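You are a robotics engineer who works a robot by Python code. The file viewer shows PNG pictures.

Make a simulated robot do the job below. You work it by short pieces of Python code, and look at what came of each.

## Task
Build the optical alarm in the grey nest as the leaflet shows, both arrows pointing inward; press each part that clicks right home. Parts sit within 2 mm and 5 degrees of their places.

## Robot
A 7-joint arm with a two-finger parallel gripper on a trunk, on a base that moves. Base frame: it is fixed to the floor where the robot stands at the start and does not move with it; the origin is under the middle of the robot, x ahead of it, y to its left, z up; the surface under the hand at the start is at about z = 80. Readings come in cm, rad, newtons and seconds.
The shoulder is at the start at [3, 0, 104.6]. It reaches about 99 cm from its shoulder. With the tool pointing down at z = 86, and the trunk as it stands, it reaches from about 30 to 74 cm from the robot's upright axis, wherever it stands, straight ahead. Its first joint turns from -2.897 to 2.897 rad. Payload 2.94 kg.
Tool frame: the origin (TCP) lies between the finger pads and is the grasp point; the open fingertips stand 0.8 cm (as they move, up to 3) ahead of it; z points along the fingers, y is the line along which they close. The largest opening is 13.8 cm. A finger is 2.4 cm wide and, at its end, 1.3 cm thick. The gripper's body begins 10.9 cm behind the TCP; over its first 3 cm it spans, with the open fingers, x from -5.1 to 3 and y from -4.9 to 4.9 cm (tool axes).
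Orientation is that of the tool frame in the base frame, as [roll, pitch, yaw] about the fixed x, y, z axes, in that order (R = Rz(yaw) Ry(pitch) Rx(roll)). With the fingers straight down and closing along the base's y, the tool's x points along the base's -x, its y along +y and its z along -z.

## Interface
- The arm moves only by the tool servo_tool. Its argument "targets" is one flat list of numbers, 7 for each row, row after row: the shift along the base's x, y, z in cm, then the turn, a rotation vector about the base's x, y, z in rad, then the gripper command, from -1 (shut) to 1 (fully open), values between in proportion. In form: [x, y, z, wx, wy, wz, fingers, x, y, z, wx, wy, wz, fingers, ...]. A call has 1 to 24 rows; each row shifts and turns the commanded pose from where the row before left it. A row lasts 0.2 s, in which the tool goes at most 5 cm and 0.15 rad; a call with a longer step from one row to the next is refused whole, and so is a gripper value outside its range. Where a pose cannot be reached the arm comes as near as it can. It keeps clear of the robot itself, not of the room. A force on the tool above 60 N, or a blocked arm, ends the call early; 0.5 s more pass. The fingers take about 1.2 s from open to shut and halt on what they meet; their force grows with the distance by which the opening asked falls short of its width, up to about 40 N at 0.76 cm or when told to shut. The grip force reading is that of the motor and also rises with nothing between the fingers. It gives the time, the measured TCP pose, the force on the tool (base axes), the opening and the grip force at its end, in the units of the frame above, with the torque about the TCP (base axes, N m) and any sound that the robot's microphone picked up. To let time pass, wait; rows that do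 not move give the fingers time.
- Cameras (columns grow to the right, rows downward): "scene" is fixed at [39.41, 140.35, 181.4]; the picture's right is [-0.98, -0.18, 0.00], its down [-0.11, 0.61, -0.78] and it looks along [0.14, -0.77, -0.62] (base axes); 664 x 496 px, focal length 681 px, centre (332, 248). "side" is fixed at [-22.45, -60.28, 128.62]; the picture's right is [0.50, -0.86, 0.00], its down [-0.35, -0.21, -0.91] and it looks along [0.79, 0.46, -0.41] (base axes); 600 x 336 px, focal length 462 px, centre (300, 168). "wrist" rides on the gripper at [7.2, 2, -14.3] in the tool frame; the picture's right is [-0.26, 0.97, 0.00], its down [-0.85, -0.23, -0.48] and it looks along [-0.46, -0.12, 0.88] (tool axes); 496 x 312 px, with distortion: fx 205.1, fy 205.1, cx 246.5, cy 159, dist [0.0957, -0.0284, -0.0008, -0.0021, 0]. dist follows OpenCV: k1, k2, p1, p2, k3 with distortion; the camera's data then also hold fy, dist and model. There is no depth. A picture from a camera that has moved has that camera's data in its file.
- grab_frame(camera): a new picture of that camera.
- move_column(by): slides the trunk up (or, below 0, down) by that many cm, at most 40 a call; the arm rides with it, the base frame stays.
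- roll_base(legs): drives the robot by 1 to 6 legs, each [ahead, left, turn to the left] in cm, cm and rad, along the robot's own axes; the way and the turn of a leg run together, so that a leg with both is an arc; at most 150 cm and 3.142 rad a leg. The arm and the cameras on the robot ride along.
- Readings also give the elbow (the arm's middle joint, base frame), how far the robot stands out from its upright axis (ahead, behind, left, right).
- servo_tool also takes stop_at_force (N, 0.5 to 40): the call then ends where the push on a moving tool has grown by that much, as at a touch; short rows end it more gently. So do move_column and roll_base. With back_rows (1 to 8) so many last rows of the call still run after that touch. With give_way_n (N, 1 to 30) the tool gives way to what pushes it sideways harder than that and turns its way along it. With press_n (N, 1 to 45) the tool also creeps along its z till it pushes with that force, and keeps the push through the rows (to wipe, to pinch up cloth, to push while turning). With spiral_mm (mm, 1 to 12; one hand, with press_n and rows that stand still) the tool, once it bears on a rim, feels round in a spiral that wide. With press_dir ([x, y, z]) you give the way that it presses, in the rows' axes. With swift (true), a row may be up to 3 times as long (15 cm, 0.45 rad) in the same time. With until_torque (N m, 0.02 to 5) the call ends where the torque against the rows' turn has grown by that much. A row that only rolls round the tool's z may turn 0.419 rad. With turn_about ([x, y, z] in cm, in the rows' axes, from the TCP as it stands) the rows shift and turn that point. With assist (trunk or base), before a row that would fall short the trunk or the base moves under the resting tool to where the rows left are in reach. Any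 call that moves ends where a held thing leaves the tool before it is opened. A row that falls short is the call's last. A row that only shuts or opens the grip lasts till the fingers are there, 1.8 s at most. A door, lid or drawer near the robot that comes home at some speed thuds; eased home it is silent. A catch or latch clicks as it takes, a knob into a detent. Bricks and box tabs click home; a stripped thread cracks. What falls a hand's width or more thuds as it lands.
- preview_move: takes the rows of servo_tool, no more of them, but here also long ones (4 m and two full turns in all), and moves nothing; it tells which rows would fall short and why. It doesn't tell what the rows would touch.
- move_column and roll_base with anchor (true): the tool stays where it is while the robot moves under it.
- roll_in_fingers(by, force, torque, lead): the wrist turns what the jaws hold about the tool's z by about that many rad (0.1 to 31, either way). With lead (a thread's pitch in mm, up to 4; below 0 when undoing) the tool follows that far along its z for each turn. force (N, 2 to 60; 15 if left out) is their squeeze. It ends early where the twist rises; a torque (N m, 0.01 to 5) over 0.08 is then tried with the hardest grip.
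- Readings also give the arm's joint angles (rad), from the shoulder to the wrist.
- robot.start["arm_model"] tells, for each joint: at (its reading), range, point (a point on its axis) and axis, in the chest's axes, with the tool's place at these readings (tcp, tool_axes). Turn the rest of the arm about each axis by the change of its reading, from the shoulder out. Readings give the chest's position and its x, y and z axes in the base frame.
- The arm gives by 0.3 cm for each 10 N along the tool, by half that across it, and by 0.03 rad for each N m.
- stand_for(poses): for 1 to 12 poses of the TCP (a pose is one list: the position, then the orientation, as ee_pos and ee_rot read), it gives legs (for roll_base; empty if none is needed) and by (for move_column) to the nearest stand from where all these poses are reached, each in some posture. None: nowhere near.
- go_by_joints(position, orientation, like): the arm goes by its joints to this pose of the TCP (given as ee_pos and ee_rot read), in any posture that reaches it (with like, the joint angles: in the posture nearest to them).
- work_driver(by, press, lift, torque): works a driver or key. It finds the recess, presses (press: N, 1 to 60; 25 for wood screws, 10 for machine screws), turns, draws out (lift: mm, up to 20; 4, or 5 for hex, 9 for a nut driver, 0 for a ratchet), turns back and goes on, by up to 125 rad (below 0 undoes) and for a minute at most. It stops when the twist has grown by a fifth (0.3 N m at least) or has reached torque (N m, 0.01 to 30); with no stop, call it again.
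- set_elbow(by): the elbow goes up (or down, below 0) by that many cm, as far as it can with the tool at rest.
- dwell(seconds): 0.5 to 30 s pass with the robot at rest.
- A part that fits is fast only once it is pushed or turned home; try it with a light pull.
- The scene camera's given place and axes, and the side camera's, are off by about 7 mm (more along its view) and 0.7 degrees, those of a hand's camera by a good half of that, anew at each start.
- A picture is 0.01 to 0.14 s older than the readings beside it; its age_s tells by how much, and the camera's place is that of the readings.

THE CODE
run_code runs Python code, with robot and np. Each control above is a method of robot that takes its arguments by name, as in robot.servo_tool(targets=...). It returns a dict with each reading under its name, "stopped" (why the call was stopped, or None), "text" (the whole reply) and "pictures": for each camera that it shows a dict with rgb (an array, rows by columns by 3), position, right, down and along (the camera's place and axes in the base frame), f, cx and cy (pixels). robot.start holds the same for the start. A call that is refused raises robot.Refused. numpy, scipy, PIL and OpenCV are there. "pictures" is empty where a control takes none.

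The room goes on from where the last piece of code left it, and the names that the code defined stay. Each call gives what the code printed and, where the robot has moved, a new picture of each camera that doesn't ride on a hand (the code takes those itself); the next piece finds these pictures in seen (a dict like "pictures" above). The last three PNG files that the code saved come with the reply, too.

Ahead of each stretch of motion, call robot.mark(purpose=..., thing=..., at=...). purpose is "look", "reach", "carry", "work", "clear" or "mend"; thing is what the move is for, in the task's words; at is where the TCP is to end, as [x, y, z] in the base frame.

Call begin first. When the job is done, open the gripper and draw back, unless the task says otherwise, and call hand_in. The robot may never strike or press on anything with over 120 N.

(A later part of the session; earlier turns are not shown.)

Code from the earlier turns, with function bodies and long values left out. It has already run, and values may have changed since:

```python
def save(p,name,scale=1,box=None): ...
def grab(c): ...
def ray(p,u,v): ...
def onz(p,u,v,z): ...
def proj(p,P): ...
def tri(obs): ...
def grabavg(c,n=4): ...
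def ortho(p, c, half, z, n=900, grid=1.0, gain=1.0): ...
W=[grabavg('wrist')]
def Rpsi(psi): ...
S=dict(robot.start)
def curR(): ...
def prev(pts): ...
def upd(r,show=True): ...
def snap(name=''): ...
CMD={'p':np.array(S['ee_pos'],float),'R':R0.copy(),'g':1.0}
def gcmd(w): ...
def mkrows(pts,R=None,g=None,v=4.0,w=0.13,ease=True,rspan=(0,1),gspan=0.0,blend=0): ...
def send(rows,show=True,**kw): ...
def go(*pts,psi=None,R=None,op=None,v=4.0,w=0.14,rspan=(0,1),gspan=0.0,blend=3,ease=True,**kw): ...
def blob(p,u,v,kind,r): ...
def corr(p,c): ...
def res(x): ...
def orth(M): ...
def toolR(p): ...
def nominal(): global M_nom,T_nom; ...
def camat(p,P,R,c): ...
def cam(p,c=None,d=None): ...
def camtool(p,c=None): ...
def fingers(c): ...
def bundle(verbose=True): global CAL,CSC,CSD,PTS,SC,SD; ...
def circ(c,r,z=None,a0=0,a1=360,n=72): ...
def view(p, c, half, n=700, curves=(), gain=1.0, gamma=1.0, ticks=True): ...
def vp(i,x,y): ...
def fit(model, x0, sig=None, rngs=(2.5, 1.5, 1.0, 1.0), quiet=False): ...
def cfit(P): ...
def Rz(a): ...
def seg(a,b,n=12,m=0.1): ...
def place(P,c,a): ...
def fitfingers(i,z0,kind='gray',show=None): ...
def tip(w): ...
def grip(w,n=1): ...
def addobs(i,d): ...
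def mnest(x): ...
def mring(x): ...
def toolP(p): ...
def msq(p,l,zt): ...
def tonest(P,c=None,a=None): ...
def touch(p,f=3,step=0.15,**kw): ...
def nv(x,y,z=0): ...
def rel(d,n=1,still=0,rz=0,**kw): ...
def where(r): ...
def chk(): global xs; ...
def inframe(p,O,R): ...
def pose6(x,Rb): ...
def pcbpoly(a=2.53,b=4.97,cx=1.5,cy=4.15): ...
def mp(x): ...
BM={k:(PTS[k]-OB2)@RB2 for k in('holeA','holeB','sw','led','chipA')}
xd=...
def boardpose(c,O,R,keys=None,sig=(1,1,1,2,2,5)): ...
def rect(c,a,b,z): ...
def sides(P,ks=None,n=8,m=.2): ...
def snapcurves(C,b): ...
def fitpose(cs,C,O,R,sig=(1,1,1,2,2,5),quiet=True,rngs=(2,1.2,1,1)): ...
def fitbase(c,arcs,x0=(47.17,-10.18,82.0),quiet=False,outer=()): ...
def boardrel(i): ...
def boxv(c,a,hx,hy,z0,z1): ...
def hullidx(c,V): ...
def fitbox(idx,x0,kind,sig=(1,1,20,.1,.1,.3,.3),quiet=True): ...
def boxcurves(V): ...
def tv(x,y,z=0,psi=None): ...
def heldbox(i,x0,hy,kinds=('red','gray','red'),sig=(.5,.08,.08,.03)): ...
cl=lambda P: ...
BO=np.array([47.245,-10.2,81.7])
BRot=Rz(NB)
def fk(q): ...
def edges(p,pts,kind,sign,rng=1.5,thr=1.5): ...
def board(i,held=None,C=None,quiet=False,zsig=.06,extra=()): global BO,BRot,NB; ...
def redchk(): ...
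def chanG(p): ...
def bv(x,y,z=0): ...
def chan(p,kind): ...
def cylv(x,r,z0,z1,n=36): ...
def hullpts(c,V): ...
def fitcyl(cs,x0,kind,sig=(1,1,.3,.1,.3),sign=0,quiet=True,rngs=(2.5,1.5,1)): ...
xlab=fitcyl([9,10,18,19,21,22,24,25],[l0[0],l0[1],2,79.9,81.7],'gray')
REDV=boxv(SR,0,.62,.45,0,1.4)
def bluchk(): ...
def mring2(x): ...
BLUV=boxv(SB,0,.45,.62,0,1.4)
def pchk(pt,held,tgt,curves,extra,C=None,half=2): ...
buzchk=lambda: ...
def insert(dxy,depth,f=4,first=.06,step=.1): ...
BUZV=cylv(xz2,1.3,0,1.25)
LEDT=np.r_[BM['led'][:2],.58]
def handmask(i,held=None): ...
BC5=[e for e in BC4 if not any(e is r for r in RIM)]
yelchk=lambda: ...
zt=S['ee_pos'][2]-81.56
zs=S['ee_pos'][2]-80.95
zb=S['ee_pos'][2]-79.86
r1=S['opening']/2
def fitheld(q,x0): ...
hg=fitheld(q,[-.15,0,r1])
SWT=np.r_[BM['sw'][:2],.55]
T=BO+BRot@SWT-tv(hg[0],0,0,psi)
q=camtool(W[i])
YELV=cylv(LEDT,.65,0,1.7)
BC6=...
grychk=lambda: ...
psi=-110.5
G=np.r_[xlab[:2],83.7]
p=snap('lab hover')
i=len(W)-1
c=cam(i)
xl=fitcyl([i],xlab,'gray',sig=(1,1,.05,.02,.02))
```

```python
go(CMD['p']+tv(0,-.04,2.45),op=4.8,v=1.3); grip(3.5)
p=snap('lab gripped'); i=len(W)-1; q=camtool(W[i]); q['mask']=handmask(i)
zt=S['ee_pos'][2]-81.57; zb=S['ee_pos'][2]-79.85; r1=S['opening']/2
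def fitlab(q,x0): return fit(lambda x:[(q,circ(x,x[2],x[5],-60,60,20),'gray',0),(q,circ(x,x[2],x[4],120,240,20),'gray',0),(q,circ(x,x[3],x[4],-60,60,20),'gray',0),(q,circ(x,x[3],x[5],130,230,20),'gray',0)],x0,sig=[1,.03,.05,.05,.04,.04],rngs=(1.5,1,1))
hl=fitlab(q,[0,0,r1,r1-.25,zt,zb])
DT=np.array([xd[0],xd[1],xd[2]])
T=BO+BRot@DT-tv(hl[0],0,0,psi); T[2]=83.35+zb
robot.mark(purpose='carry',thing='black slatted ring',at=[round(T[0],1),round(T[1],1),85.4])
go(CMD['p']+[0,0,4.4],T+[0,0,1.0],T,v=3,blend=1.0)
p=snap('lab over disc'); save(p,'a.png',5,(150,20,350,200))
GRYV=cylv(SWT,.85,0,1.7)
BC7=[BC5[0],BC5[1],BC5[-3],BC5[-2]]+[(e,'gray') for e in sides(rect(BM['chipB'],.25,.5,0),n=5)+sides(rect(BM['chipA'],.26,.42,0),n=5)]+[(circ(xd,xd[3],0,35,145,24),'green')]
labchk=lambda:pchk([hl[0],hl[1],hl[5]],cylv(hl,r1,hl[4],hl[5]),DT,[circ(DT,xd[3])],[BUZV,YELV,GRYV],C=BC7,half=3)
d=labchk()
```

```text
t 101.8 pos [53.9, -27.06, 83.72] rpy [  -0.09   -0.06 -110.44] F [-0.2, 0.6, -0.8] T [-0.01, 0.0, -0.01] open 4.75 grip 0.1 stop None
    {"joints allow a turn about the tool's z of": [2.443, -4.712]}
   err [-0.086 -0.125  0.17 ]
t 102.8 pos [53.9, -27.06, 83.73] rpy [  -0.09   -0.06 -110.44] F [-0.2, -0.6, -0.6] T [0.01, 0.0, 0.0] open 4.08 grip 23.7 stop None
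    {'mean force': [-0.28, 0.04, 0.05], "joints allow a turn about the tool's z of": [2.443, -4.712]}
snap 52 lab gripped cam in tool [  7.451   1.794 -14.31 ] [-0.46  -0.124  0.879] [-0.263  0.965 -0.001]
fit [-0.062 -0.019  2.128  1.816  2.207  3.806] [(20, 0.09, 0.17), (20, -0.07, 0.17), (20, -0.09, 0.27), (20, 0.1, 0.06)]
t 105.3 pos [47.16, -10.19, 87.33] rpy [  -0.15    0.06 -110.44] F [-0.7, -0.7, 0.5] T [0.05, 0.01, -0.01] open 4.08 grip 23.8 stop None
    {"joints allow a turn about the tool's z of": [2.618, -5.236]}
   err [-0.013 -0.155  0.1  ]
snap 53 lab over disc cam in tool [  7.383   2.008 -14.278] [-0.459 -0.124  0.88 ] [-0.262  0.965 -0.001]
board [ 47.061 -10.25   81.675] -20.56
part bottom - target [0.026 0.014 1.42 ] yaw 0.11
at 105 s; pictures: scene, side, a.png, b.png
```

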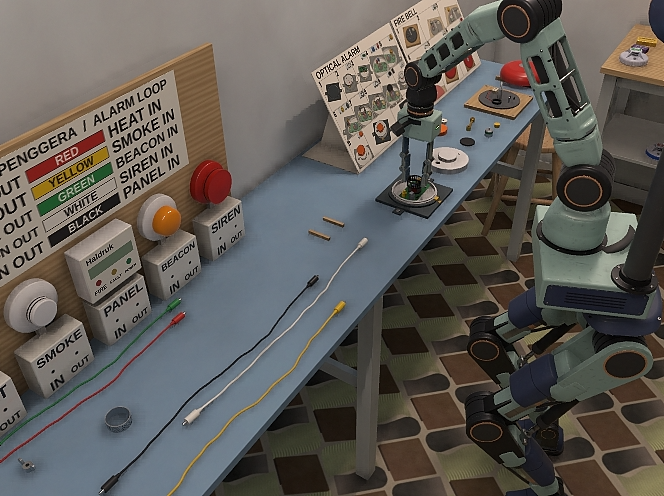

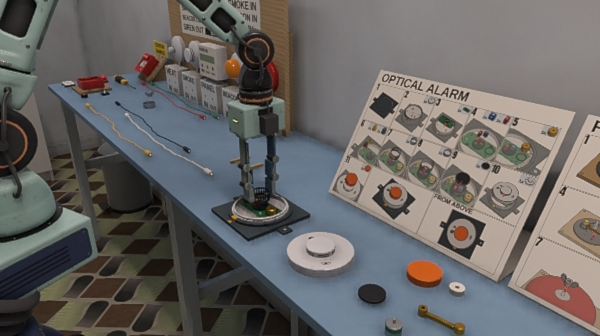

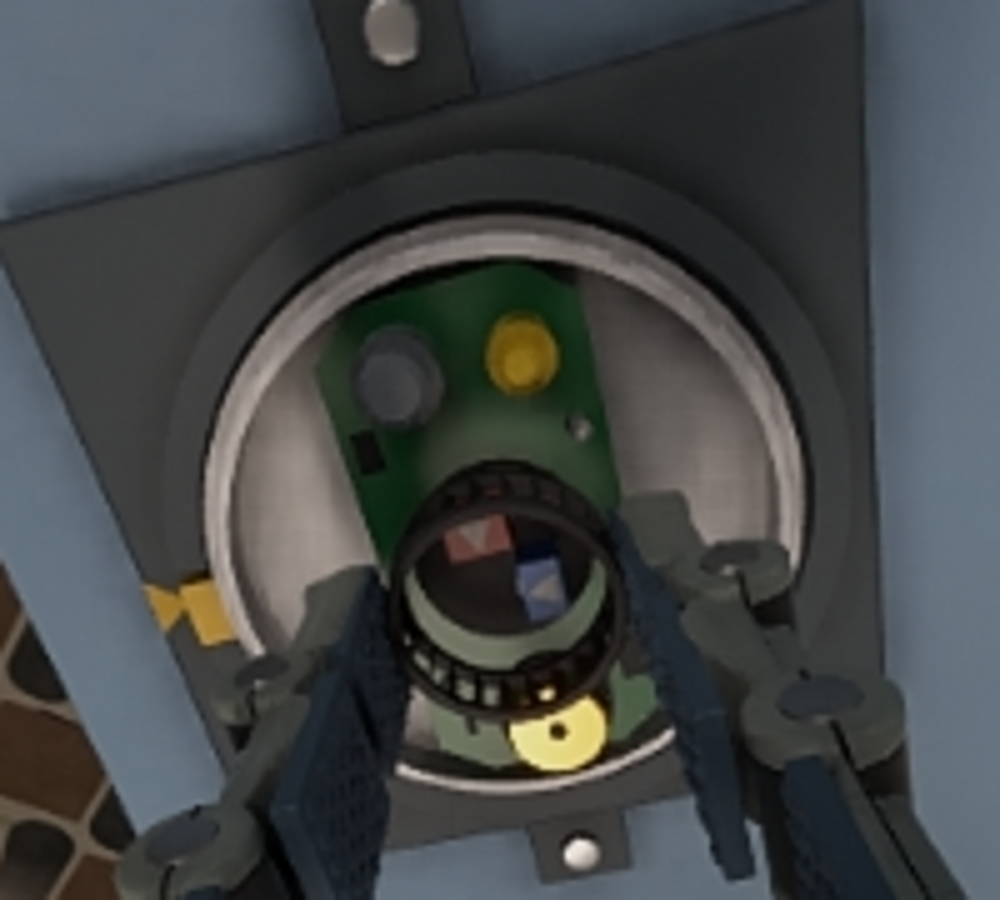

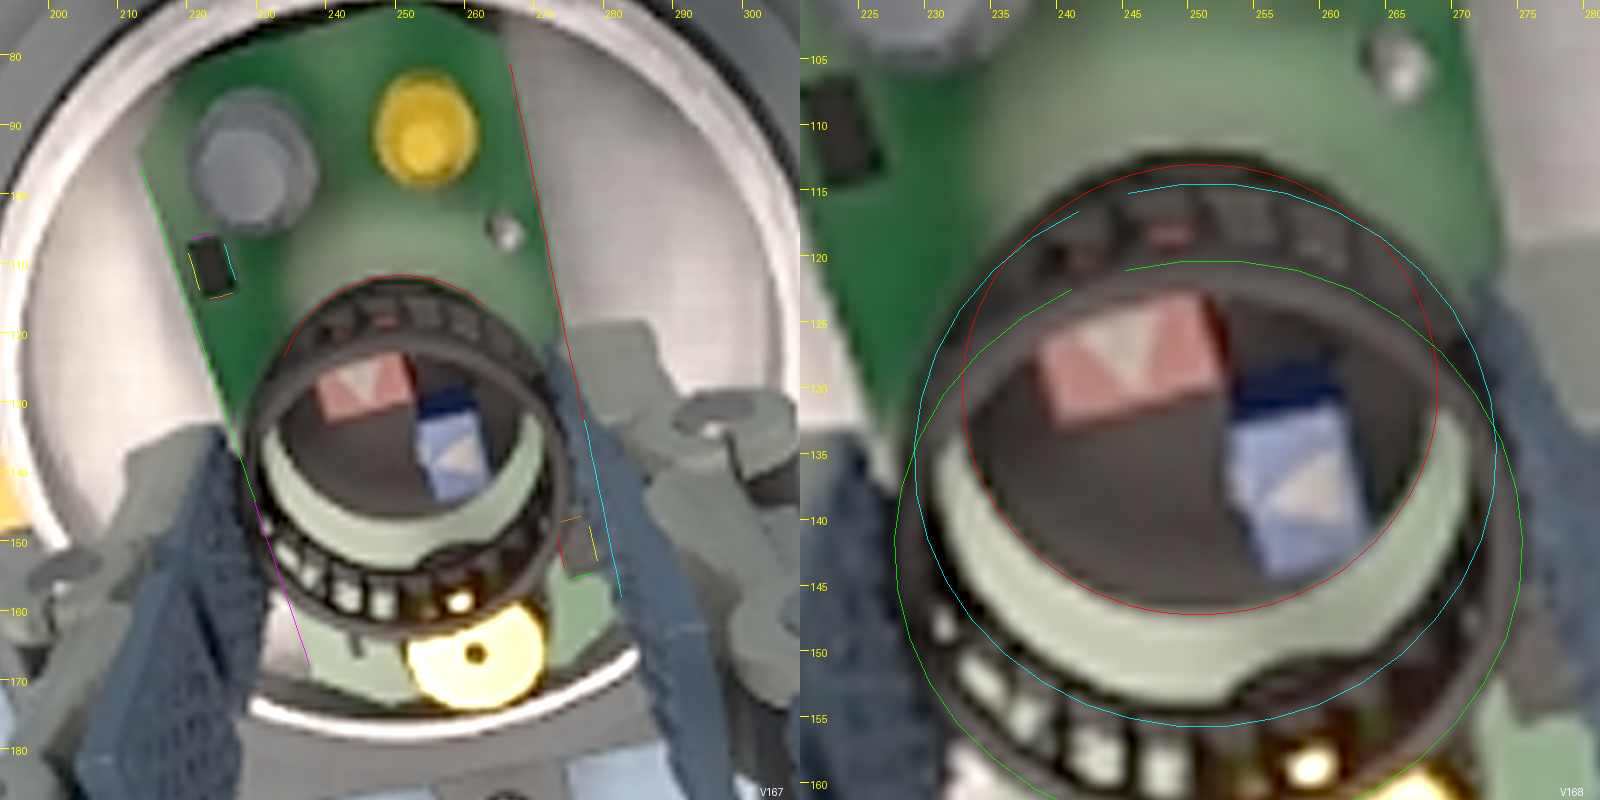

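```python
go(CMD['p']+bv(-.02,-.01,-1.2),v=.6)
p=snap('lab lower'); d=labchk()
if np.hypot(*d[:2])<.13 and d[2]>.05:
    r=insert((-.8*d[0],-.8*d[1]),1.2,4,first=.05,step=.12)
    p=snap('lab in'); d=labchk()
```

```text
t 106.4 pos [47.24, -10.15, 86.15] rpy [  -0.15    0.06 -110.44] F [0.0, -0.1, 0.1] T [-0.01, 0.01, 0.0] open 4.08 grip 23.6 stop None
    {"joints allow a turn about the tool's z of": [2.618, -5.236]}
   err [ 0.089 -0.113  0.12 ]
snap 54 lab lower cam in tool [  7.17    1.896 -14.178] [-0.459 -0.123  0.88 ] [-0.261  0.965 -0.001]
board [ 47.109 -10.203  81.7  ] -20.49
part bottom - target [ 0.044 -0.006  0.202] yaw 0.04
t 108.5 pos [47.1, -10.01, 85.49] rpy [  -0.15    0.   -110.44] F [0.0, -0.2, 0.2] T [-0.05, 0.0, 0.0] open 4.08 grip 23.3 stop stopped in row 8: the force on the tool changed by as much as was asked; the commanded pose now lies on the row's line, as far along as the tool got
    {"joints allow a turn about the tool's z of": [2.618, -5.236], 'heard': 'snap', 'stopped in row 8': "the force on the tool changed by as much as was asked; the commanded pose now lies on the row's line, as far along as the tool got"}
snap 55 lab in cam in tool [  7.235   1.994 -14.405] [-0.458 -0.125  0.88 ] [-0.262  0.965  0.   ]
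board [ 47.051 -10.067  81.591] -20.84
part bottom - target [-0.022 -0.027 -0.321] yaw 0.4
at 108 s; pictures: scene, side, b.png
```

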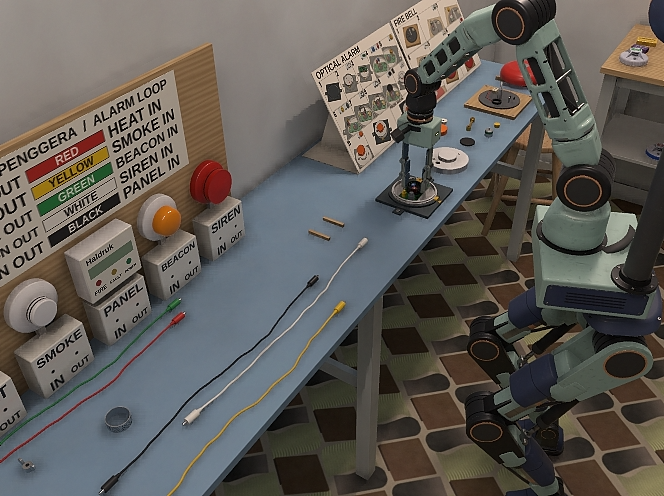

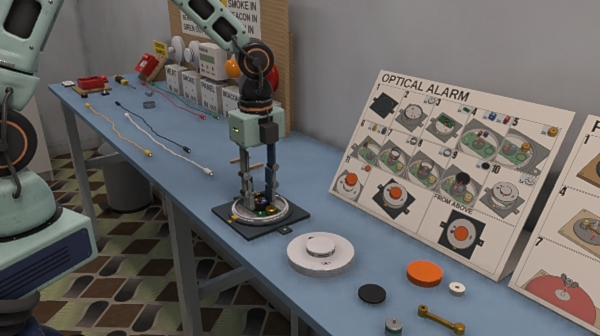

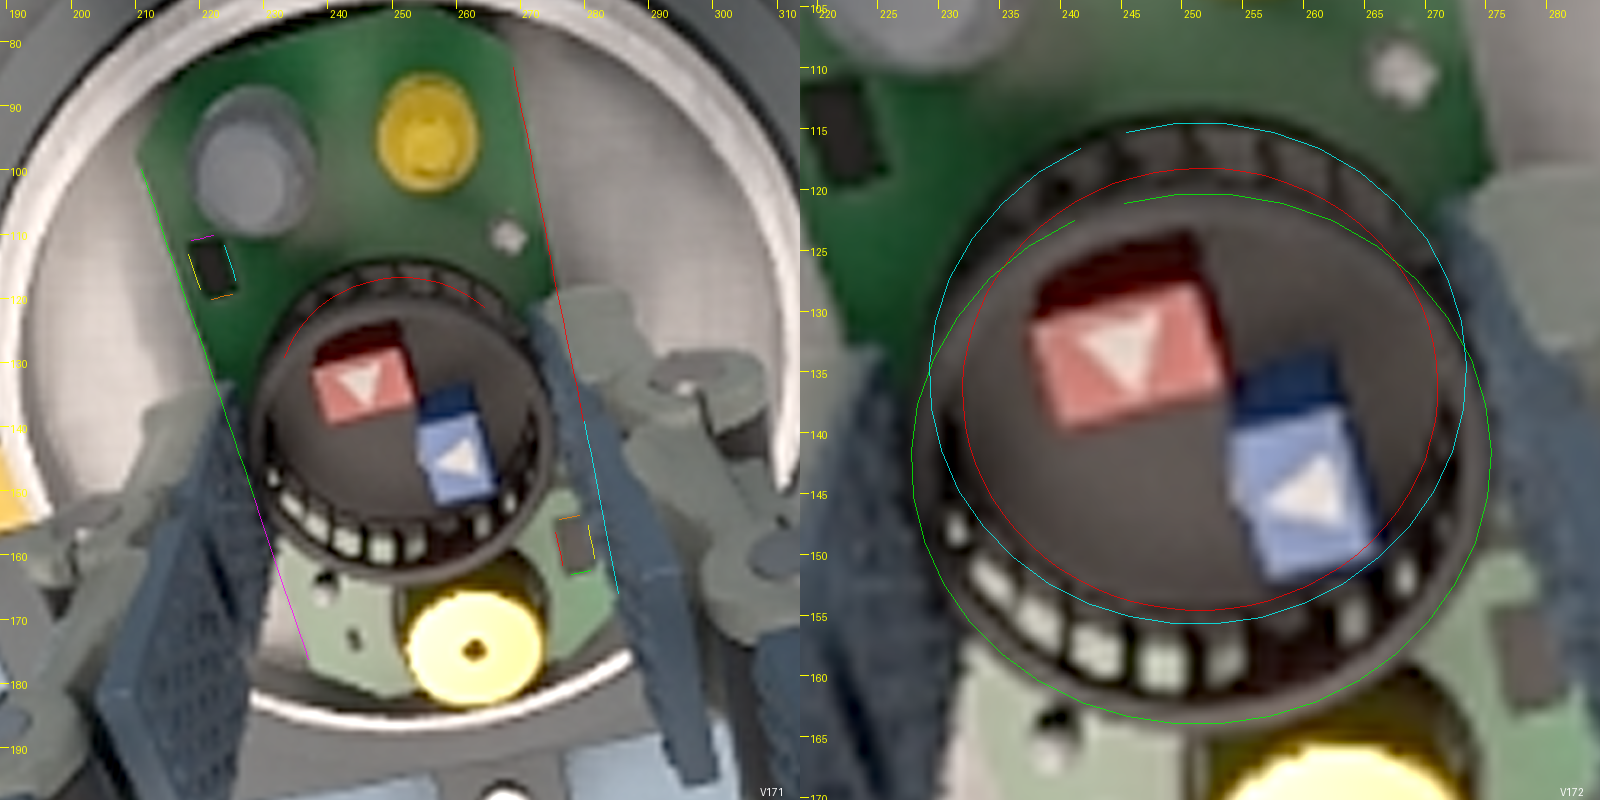

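```python
robot.mark(purpose='work',thing='black slatted ring',at=[round(T[0],1),round(T[1],1),85.4])
r=touch(CMD['p']+[0,0,-0.7],9,0.2)
robot.mark(purpose='clear',thing='black slatted ring',at=[round(T[0],1),round(T[1],1),91])
grip(4.9)
go(CMD['p']+[0,0,5.5],op=5.8,v=2.5,gspan=.4)
p=snap('after lab'); save(p,'a.png',3)
X,e=tri([(SC,711/6,370+295/6),(SD,40+546/5,30+374/5)]); print('mesh',X,e,onz(SC,711/6,370+295/6,80.7))
nrm=np.array([.924,-.383,0]); al=np.array([.383,.924,0])
for n,P in dict(foot=onz(SC,375,477,0),foot2=onz(SC,517,262,0),edge=onz(SC,300,389,79.85),edge2=onz(SC,215,490,79.85),robot=np.array([8,14,0]),mesh=X).items(): print(n,P,P@nrm,P@al)
save(view(SC,X,4,800),'b.png')
```

```text
t 109.8 pos [47.1, -10.02, 85.49] rpy [  -0.15    0.   -110.44] F [-0.2, -0.5, 1.3] T [0.02, 0.02, -0.01] open 4.08 grip 24.0 stop stopped in row 4: the force on the tool changed by as much as was asked; the commanded pose now lies on the row's line, as far along as the tool got
    {"joints allow a turn about the tool's z of": [2.618, -5.236], 'stopped in row 4': "the force on the tool changed by as much as was asked; the commanded pose now lies on the row's line, as far along as the tool got"}
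STOPPED stopped in row 4: the force on the tool changed by as much as was asked; the commanded pose now lies on the row's line, as far along as the tool got
t 110.7 pos [47.1, -10.01, 85.49] rpy [  -0.15    0.06 -110.44] F [-0.3, -0.5, 0.3] T [0.0, 0.02, 0.0] open 4.91 grip 0.0 stop None
    {'mean force': [0.2, 0.05, 0.0], "joints allow a turn about the tool's z of": [2.618, -5.236]}
t 112.0 pos [47.06, -10.09, 91.07] rpy [  -0.15    0.   -110.44] F [0.3, -0.6, 0.6] T [0.04, -0.02, 0.03] open 5.84 grip 0.1 stop None
    {"joints allow a turn about the tool's z of": [2.618, -5.236]}
   err [-0.04 -0.07  0.08]
snap 56 after lab cam in tool [  7.367   1.977 -14.315] [-0.458 -0.124  0.88 ] [-0.261  0.965 -0.   ]
mesh [93.283 71.466 80.315] [array([0.4, 0.5]), array([ 0.2, -0.2])] [93.186 71.645 80.7  ]
foot [50.779 22.855  0.   ] 38.166567586662524 40.56693995749535
foot2 [  6.462 -87.542   0.   ] 39.49905099676635 -78.41367170217873
edge [62.522 58.409 79.85 ] 35.39922274950228 77.91586595615898
edge2 [71.701 81.725 79.85 ] 34.9507521852888 102.97527786527495
robot [ 8 14  0] 2.0300000000000002 16.0
mesh [93.283 71.466 80.315] 58.821660396171524 101.76192844722155
at 112 s; pictures: scene, side, a.png, b.png
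```

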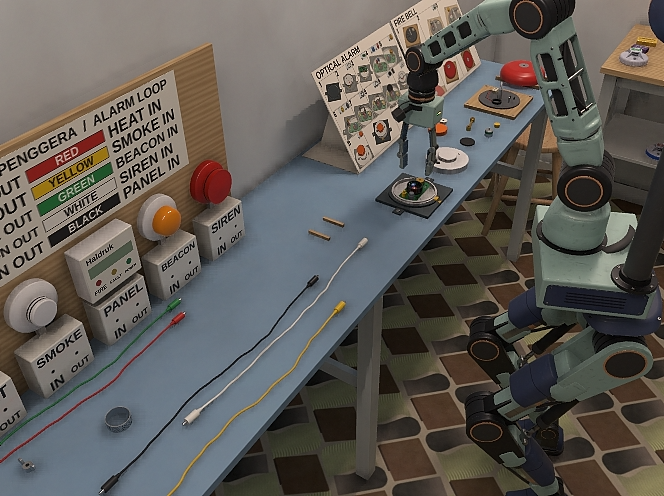

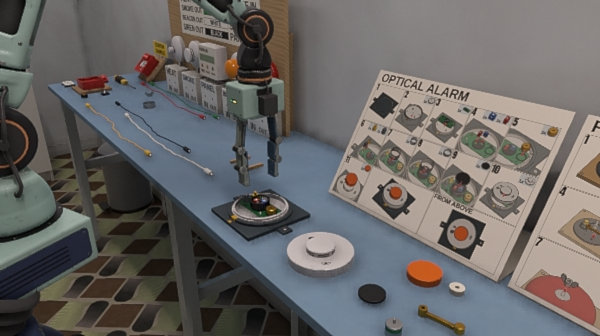

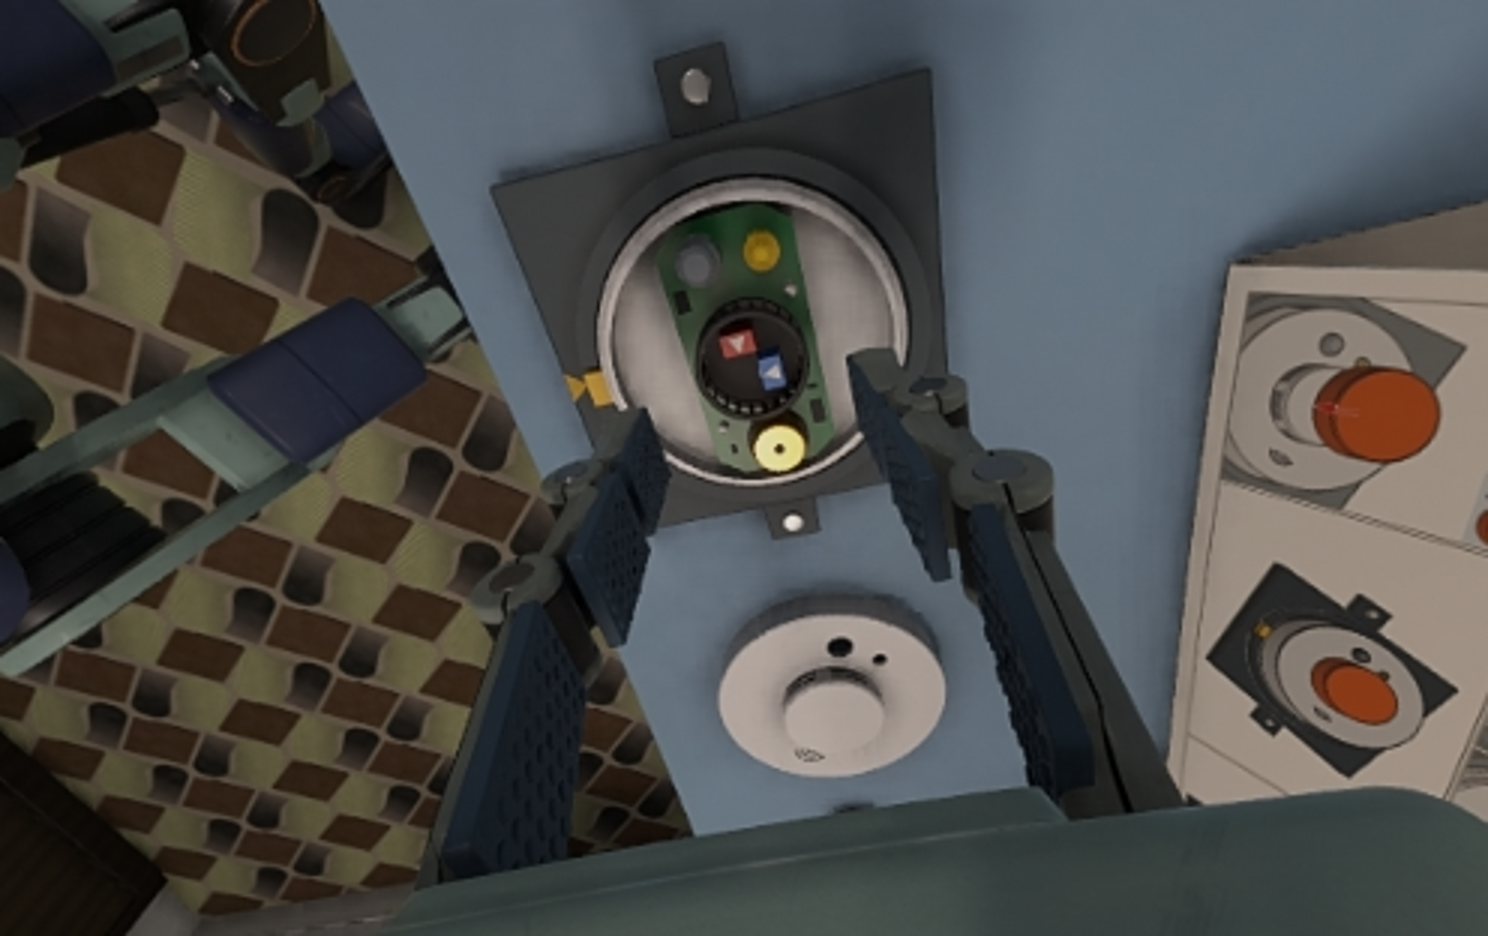

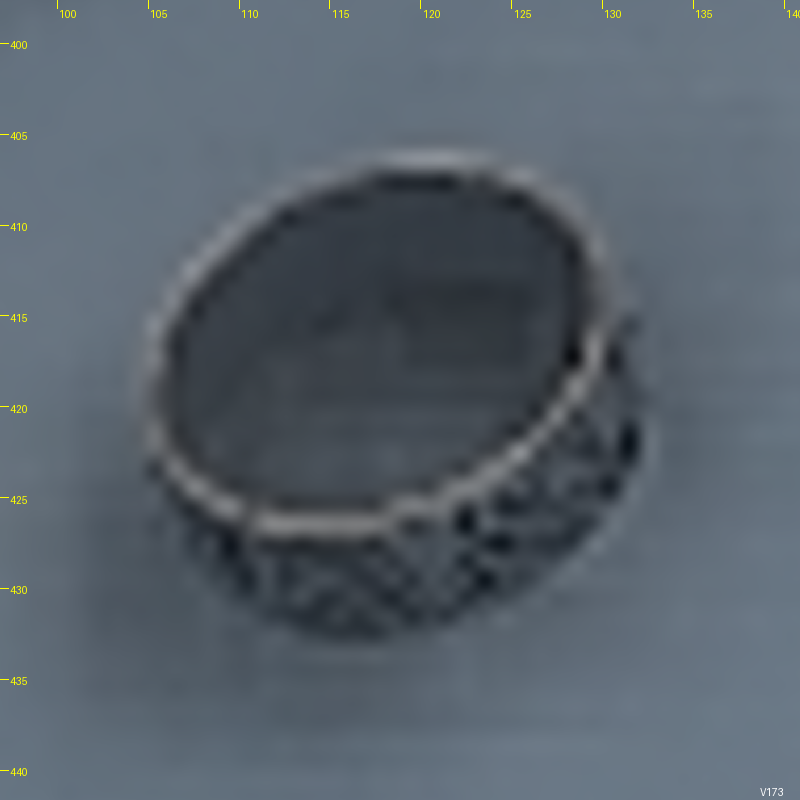

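```python
robot.mark(purpose='reach',thing='mesh ring',at=[93.2,71.6,83.7])
p0=np.array(S['ee_pos']); R_0=curR()
r=upd(robot.roll_base(legs=[[21.3,51.8,0]])); print(r['robot x, y, heading'],r['chest position'],r['chest axes'])
CMD['p']=CMD['p']+np.array(S['ee_pos'])-p0; CMD['R']=curR()@R_0.T@CMD['R']
if not r['stopped']:
    go([93.2,71.6,90],[93.2,71.6,86.6],psi=-110.5,v=4,blend=3)
    p=snap('mesh hover'); save(p,'a.png',3); i=len(W)-1; c=cam(i)
    save(view(c,[93.2,71.6,81],4,900,gain=1.5),'b.png')
```

```text
t 116.9 pos [68.38, 41.23, 90.99] rpy [  -0.15   -0.06 -110.73] F [-0.3, -0.2, 0.1] T [0.0, 0.01, 0.01] open 5.84 grip 0.1 stop None
[29.45, 65.3, -0.005] [29.33, 65.33, 104.61] [[1.0, -0.0046, -0.0001], [0.0046, 1.0, -0.0002], [0.0001, 0.0002, 1.0]]
t 120.0 pos [93.13, 71.62, 86.54] rpy [  -0.03    0.06 -110.21] F [-0.7, -0.2, 0.1] T [0.01, 0.04, 0.01] open 5.84 grip 0.0 stop None
    {"joints allow a turn about the tool's z of": [1.396, -5.411]}
   err [-0.07  0.02 -0.06]
snap 57 mesh hover cam in tool [  7.201   1.885 -14.274] [-0.461 -0.125  0.879] [-0.263  0.965 -0.   ]
at 120 s; pictures: scene, side, a.png, b.png
```

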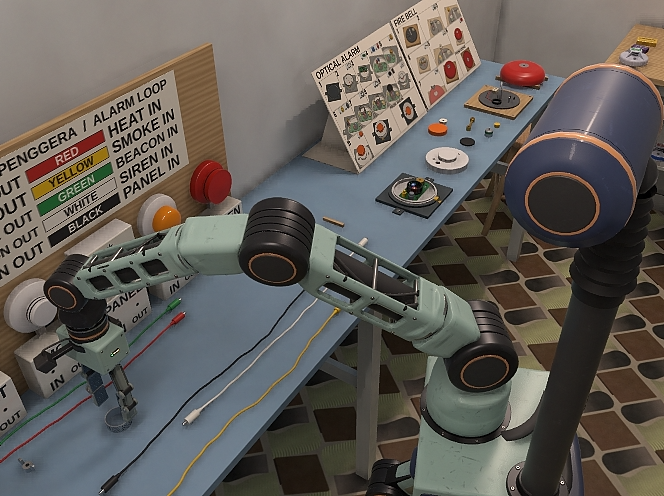

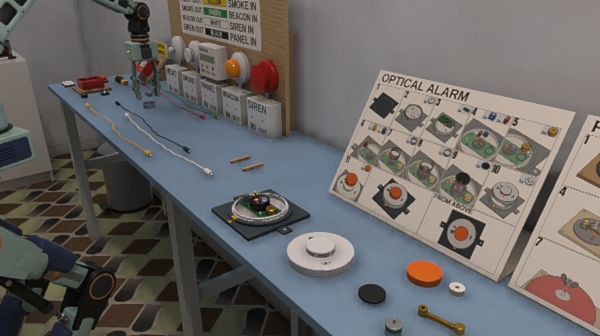

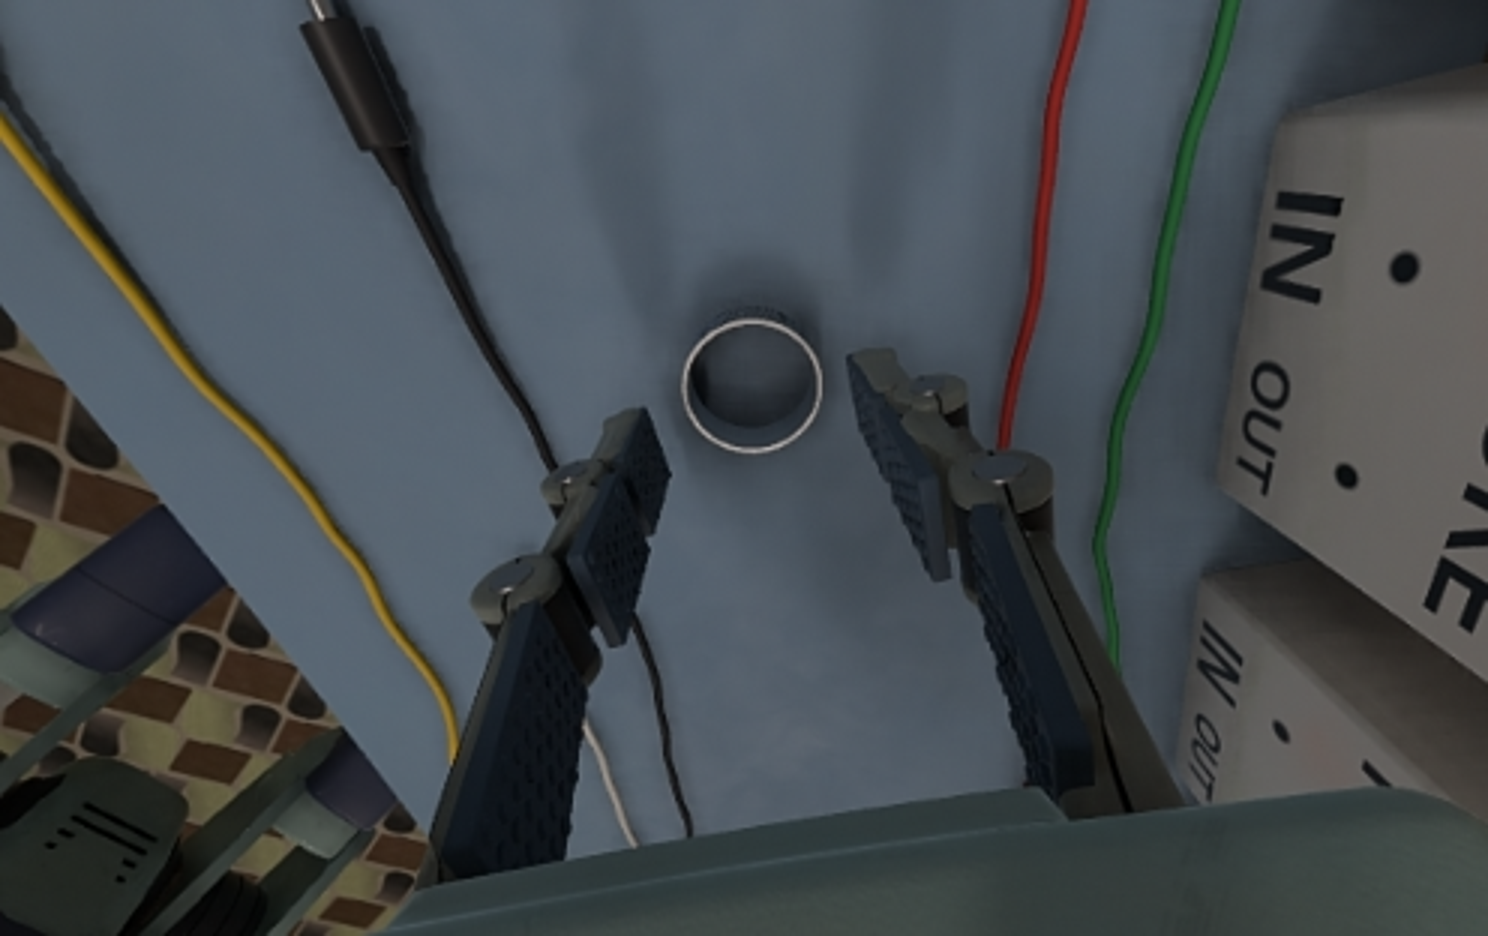

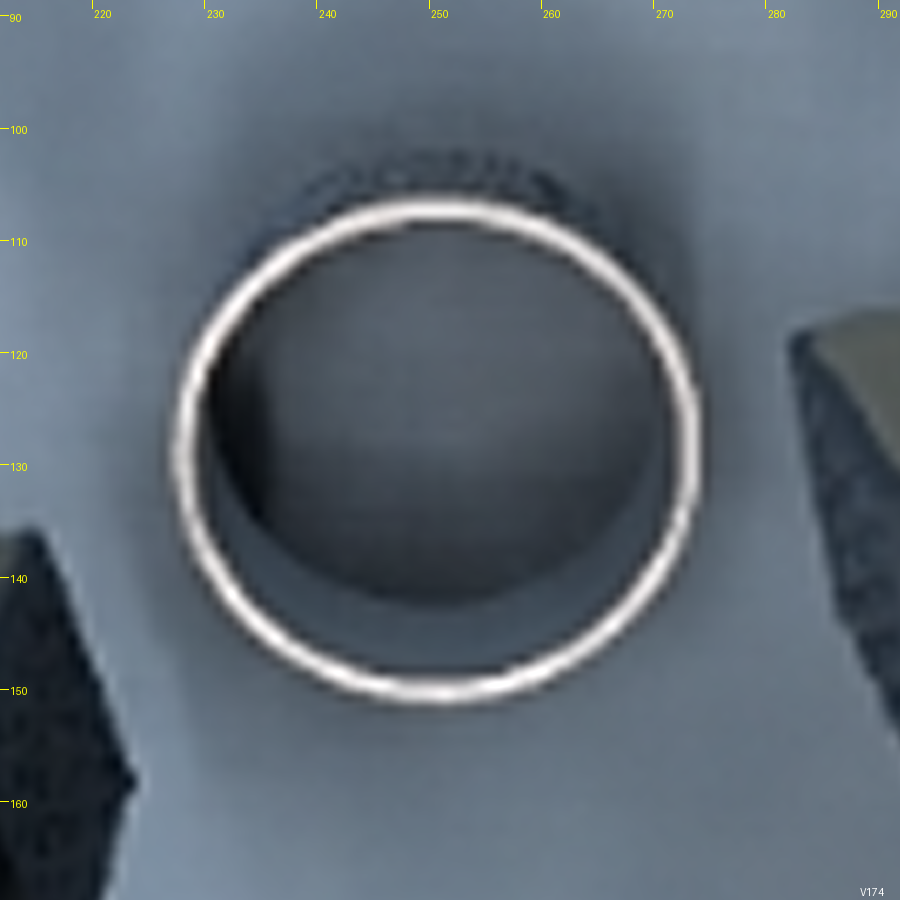

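```python
c=cam(57)
xm=fit(lambda x:[(c,circ(x,x[3]),'gray',-1),(c,circ(x,x[4]),'gray',1),(c,circ(x,x[4],79.85,200,300,20),'blue',0)],[*onz(c,250.7,128,81.55),2.3,2.12],sig=[1,1,.2,.2,.2])
dt=(xm[:3]-c['P'])@c['R']; print(dt)
go(CMD['p']+tv(dt[0],dt[1],3.0),op=5.3,v=1.5); grip(3.8)
p=snap('mesh gripped'); i=len(W)-1; q=camtool(W[i]); q['mask']=handmask(i)
zt=S['ee_pos'][2]-xm[2]; zb=S['ee_pos'][2]-79.85; r1=S['opening']/2
def fitmesh(q,x0): return fit(lambda x:[(q,circ(x,xm[3]),'gray',1),(q,circ(x,xm[4]),'gray',-1)],x0,sig=[1,1,.05],rngs=(1.5,1,1))
hm=fitmesh(q,[0,0,zt]); print(zt,zb)
save(view(q,hm,4,800,[circ(hm,xm[3])],gain=1.5),'b.png')
```

```text
fit [93.143 71.725 81.543  2.268  2.113] [(72, 0.0, 0.1), (72, -0.0, 0.09), (19, 0.09, 0.41)]
[ 0.114 -0.013  4.986]
t 121.1 pos [93.28, 71.65, 83.58] rpy [  -0.09    0.06 -110.21] F [-0.3, 0.6, -0.9] T [0.01, 0.0, -0.01] open 5.3 grip 0.1 stop None
    {"joints allow a turn about the tool's z of": [1.396, -5.585]}
   err [ 0.053 -0.061 -0.02 ]
t 122.2 pos [93.29, 71.66, 83.62] rpy [  -0.09    0.06 -110.21] F [0.4, 0.8, -0.1] T [0.0, 0.03, 0.0] open 4.46 grip 31.1 stop None
    {'mean force': [0.41, -0.22, -0.09], "joints allow a turn about the tool's z of": [1.396, -5.585]}
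snap 58 mesh gripped cam in tool [  7.319   1.902 -14.346] [-0.461 -0.124  0.879] [-0.261  0.965 -0.001]
fit [-0.037 -0.018  2.044] [(50, -0.01, 0.11), (59, -0.0, 0.09)]
2.0770661930923353 3.7700000000000102
at 122 s; pictures: scene, side, b.png
```

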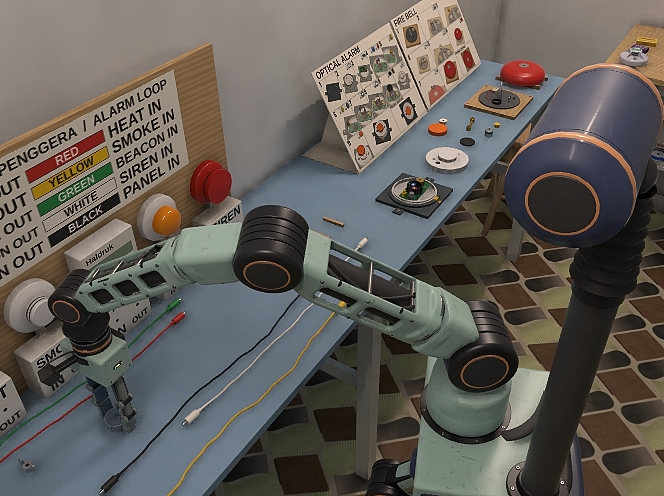

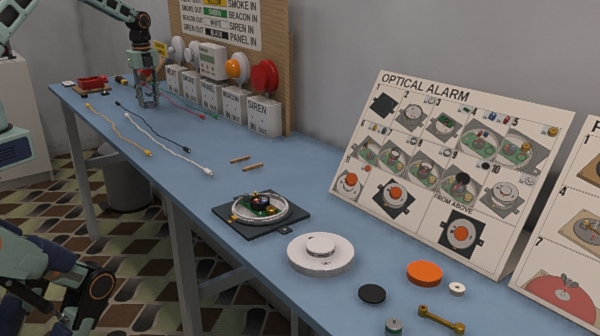

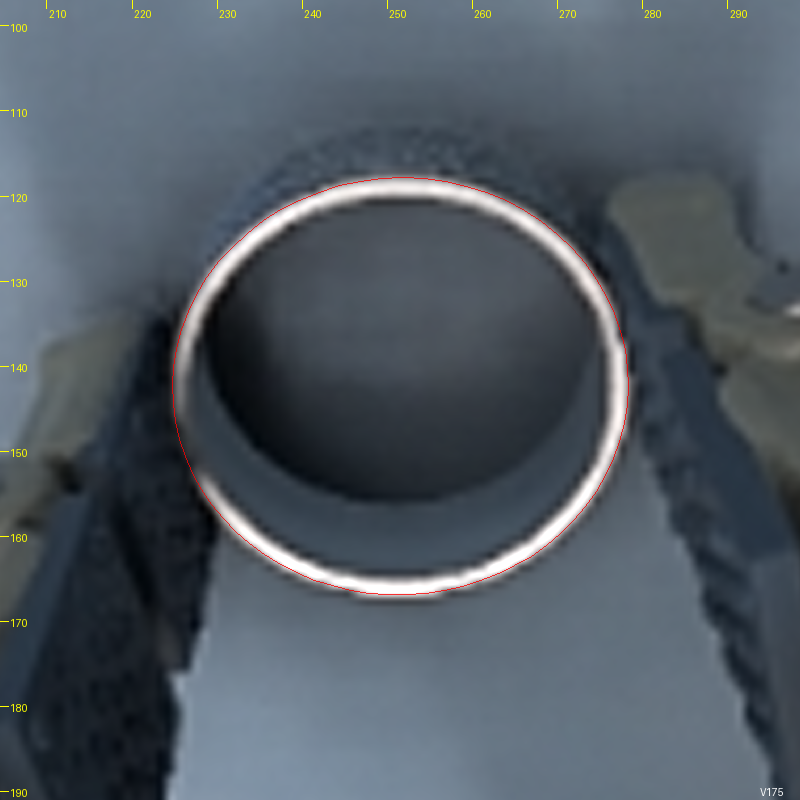

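```python
robot.mark(purpose='carry',thing='mesh ring',at=[47.1,-10.1,85.4])
r=go(CMD['p']+[0,0,5.3],[71.2,47.9,89],v=3.5,blend=3)
if not r['stopped']:
    p0=np.array(S['ee_pos']); R_0=curR()
    r=upd(robot.roll_base(legs=[[-24.1,-58.4,0]])); print(r['robot x, y, heading'],r['chest position'],r['chest axes'])
    CMD['p']=CMD['p']+np.array(S['ee_pos'])-p0; CMD['R']=curR()@R_0.T@CMD['R']
p=snap('mesh arrived'); save(p,'a.png',3); i=len(W)-1; q=camtool(W[i]); q['mask']=handmask(i); hm=fitmesh(q,hm)
MT=np.array([xd[0],xd[1],1.7]); LABV=cylv(xd,2.1,0,1.7)
BC8=BC7[:-1]
meshchk=lambda:pchk([hm[0],hm[1],hm[2]+1.7],cylv(hm,r1,hm[2],hm[2]+1.7),MT,[circ(MT,2.05)],[BUZV,YELV,GRYV,LABV],C=BC8,half=3.3)
d=meshchk()
```

```text
t 125.3 pos [71.21, 47.86, 89.18] rpy [  -0.09    0.06 -110.21] F [-1.0, 0.3, -0.3] T [0.03, 0.01, 0.01] open 4.46 grip 30.7 stop None
    {"joints allow a turn about the tool's z of": [2.443, -5.411]}
   err [ 0.01 -0.04  0.18]
t 130.8 pos [47.14, -10.94, 89.09] rpy [  -0.09    0.   -109.93] F [-0.6, 0.1, -0.7] T [0.02, -0.03, 0.0] open 4.46 grip 30.8 stop None
[5.38, 6.31, -0.001] [5.19, 6.48, 104.58] [[1.0, -0.0001, -0.0001], [0.0001, 1.0, 0.0002], [0.0001, -0.0002, 1.0]]
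snap 59 mesh arrived cam in tool [  7.223   1.975 -14.413] [-0.459 -0.124  0.88 ] [-0.263  0.965 -0.001]
fit [-0.038 -0.018  2.043] [(47, -0.0, 0.16), (57, 0.0, 0.11)]
board [ 47.067 -10.138  81.674] -21.04
part bottom - target [ 0.311 -0.798  1.979] yaw 1.12
at 131 s; pictures: scene, side, a.png, b.png
```

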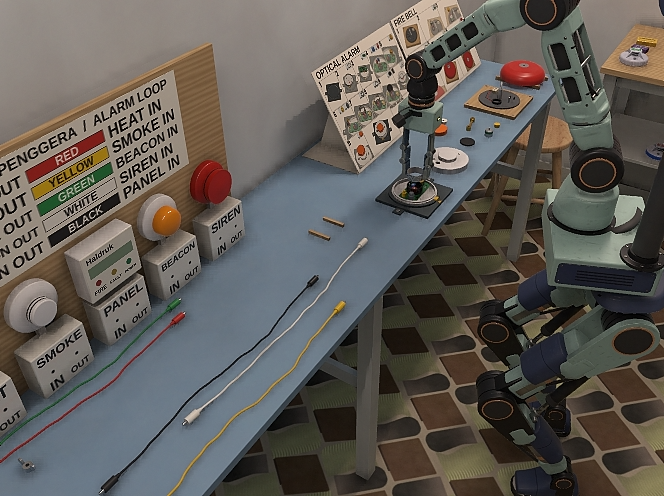

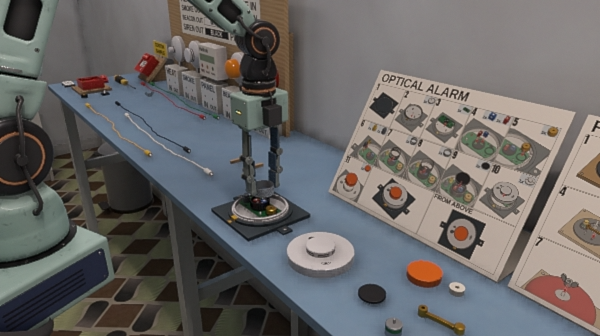

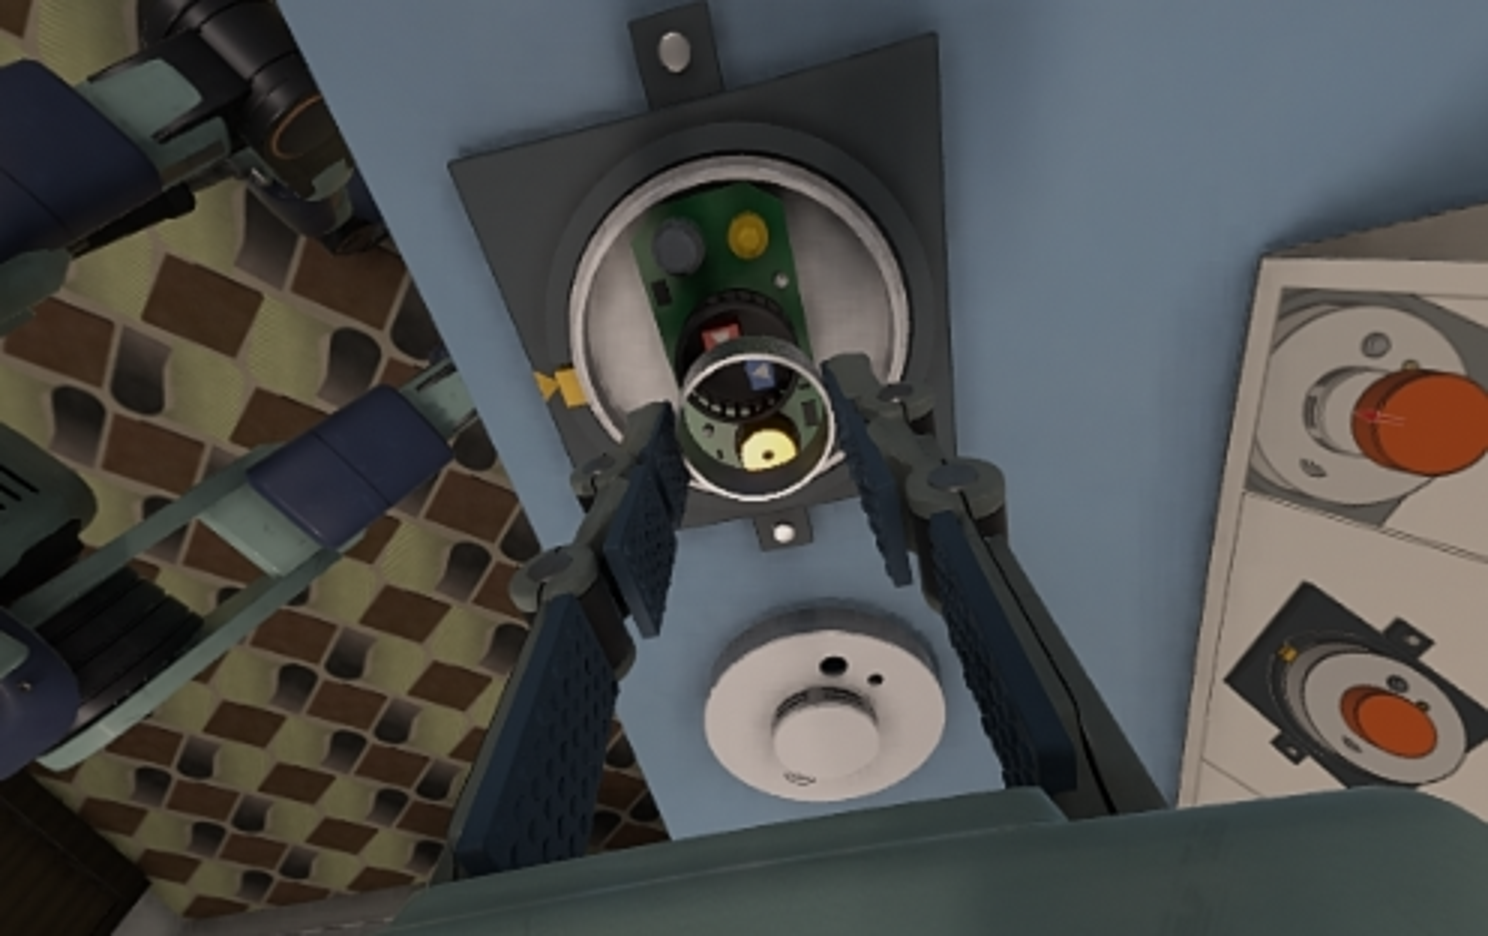

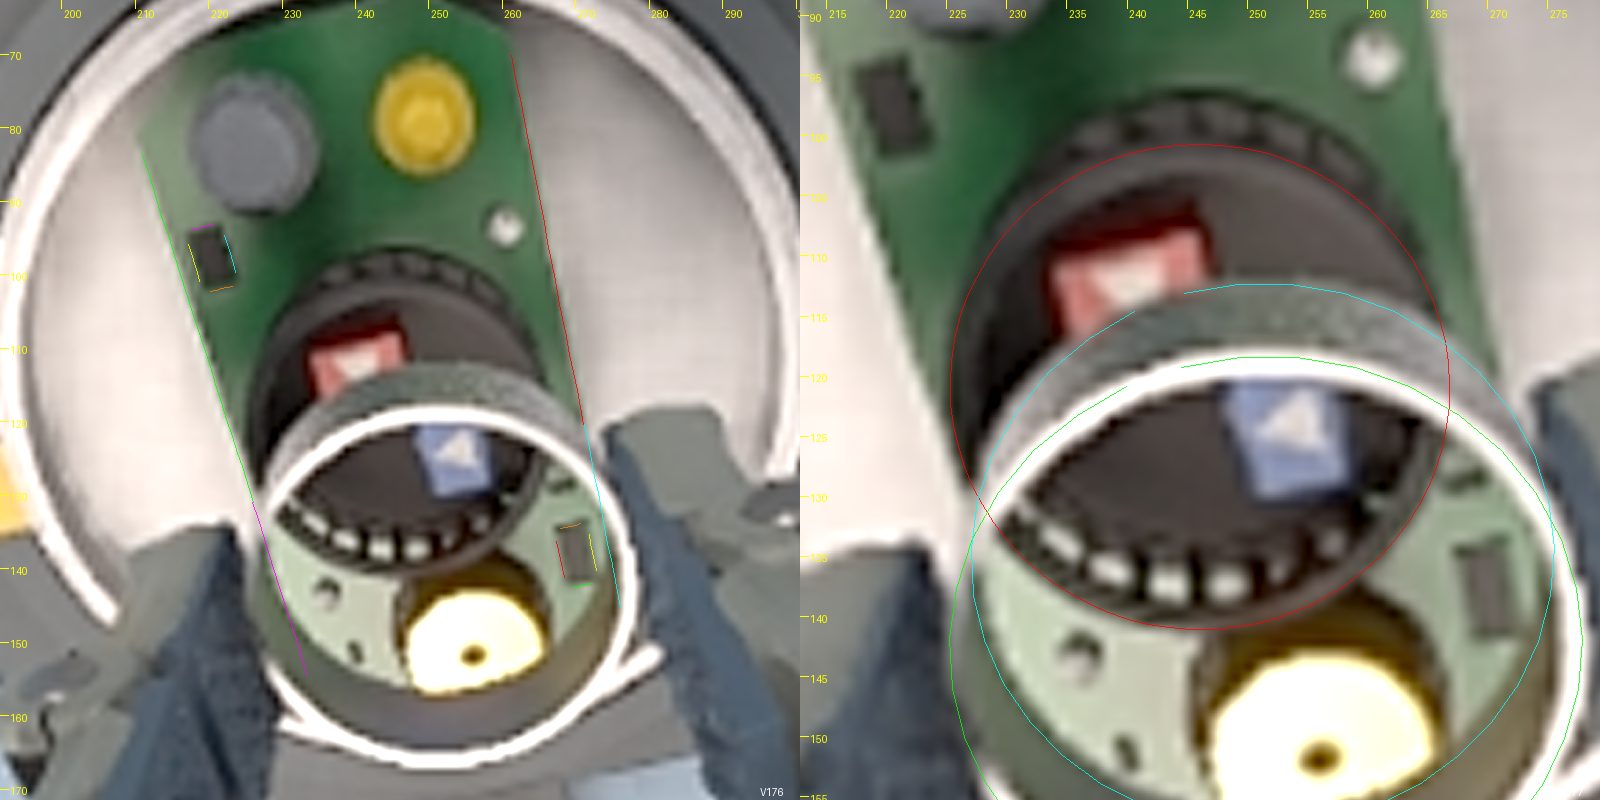

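```python
go(CMD['p']+bv(-d[0],-d[1],-.8),CMD['p']+bv(-d[0],-d[1],-1.65),v=.8,blend=.3)
p=snap('mesh lower'); d=meshchk()
```

```text
t 131.9 pos [47.05, -10.05, 87.43] rpy [  -0.09   -0.06 -110.04] F [-0.2, 0.2, 0.0] T [0.0, -0.05, -0.01] open 4.46 grip 31.3 stop None
    {"joints allow a turn about the tool's z of": [2.443, -5.411]}
   err [-0.076 -0.007  0.17 ]
snap 60 mesh lower cam in tool [  7.159   2.076 -14.21 ] [-0.458 -0.124  0.88 ] [-0.261  0.965  0.   ]
board [ 47.019 -10.109  81.649] -20.87
part bottom - target [-0.025 -0.021  0.32 ] yaw 0.83
at 132 s; pictures: scene, side, b.png
```

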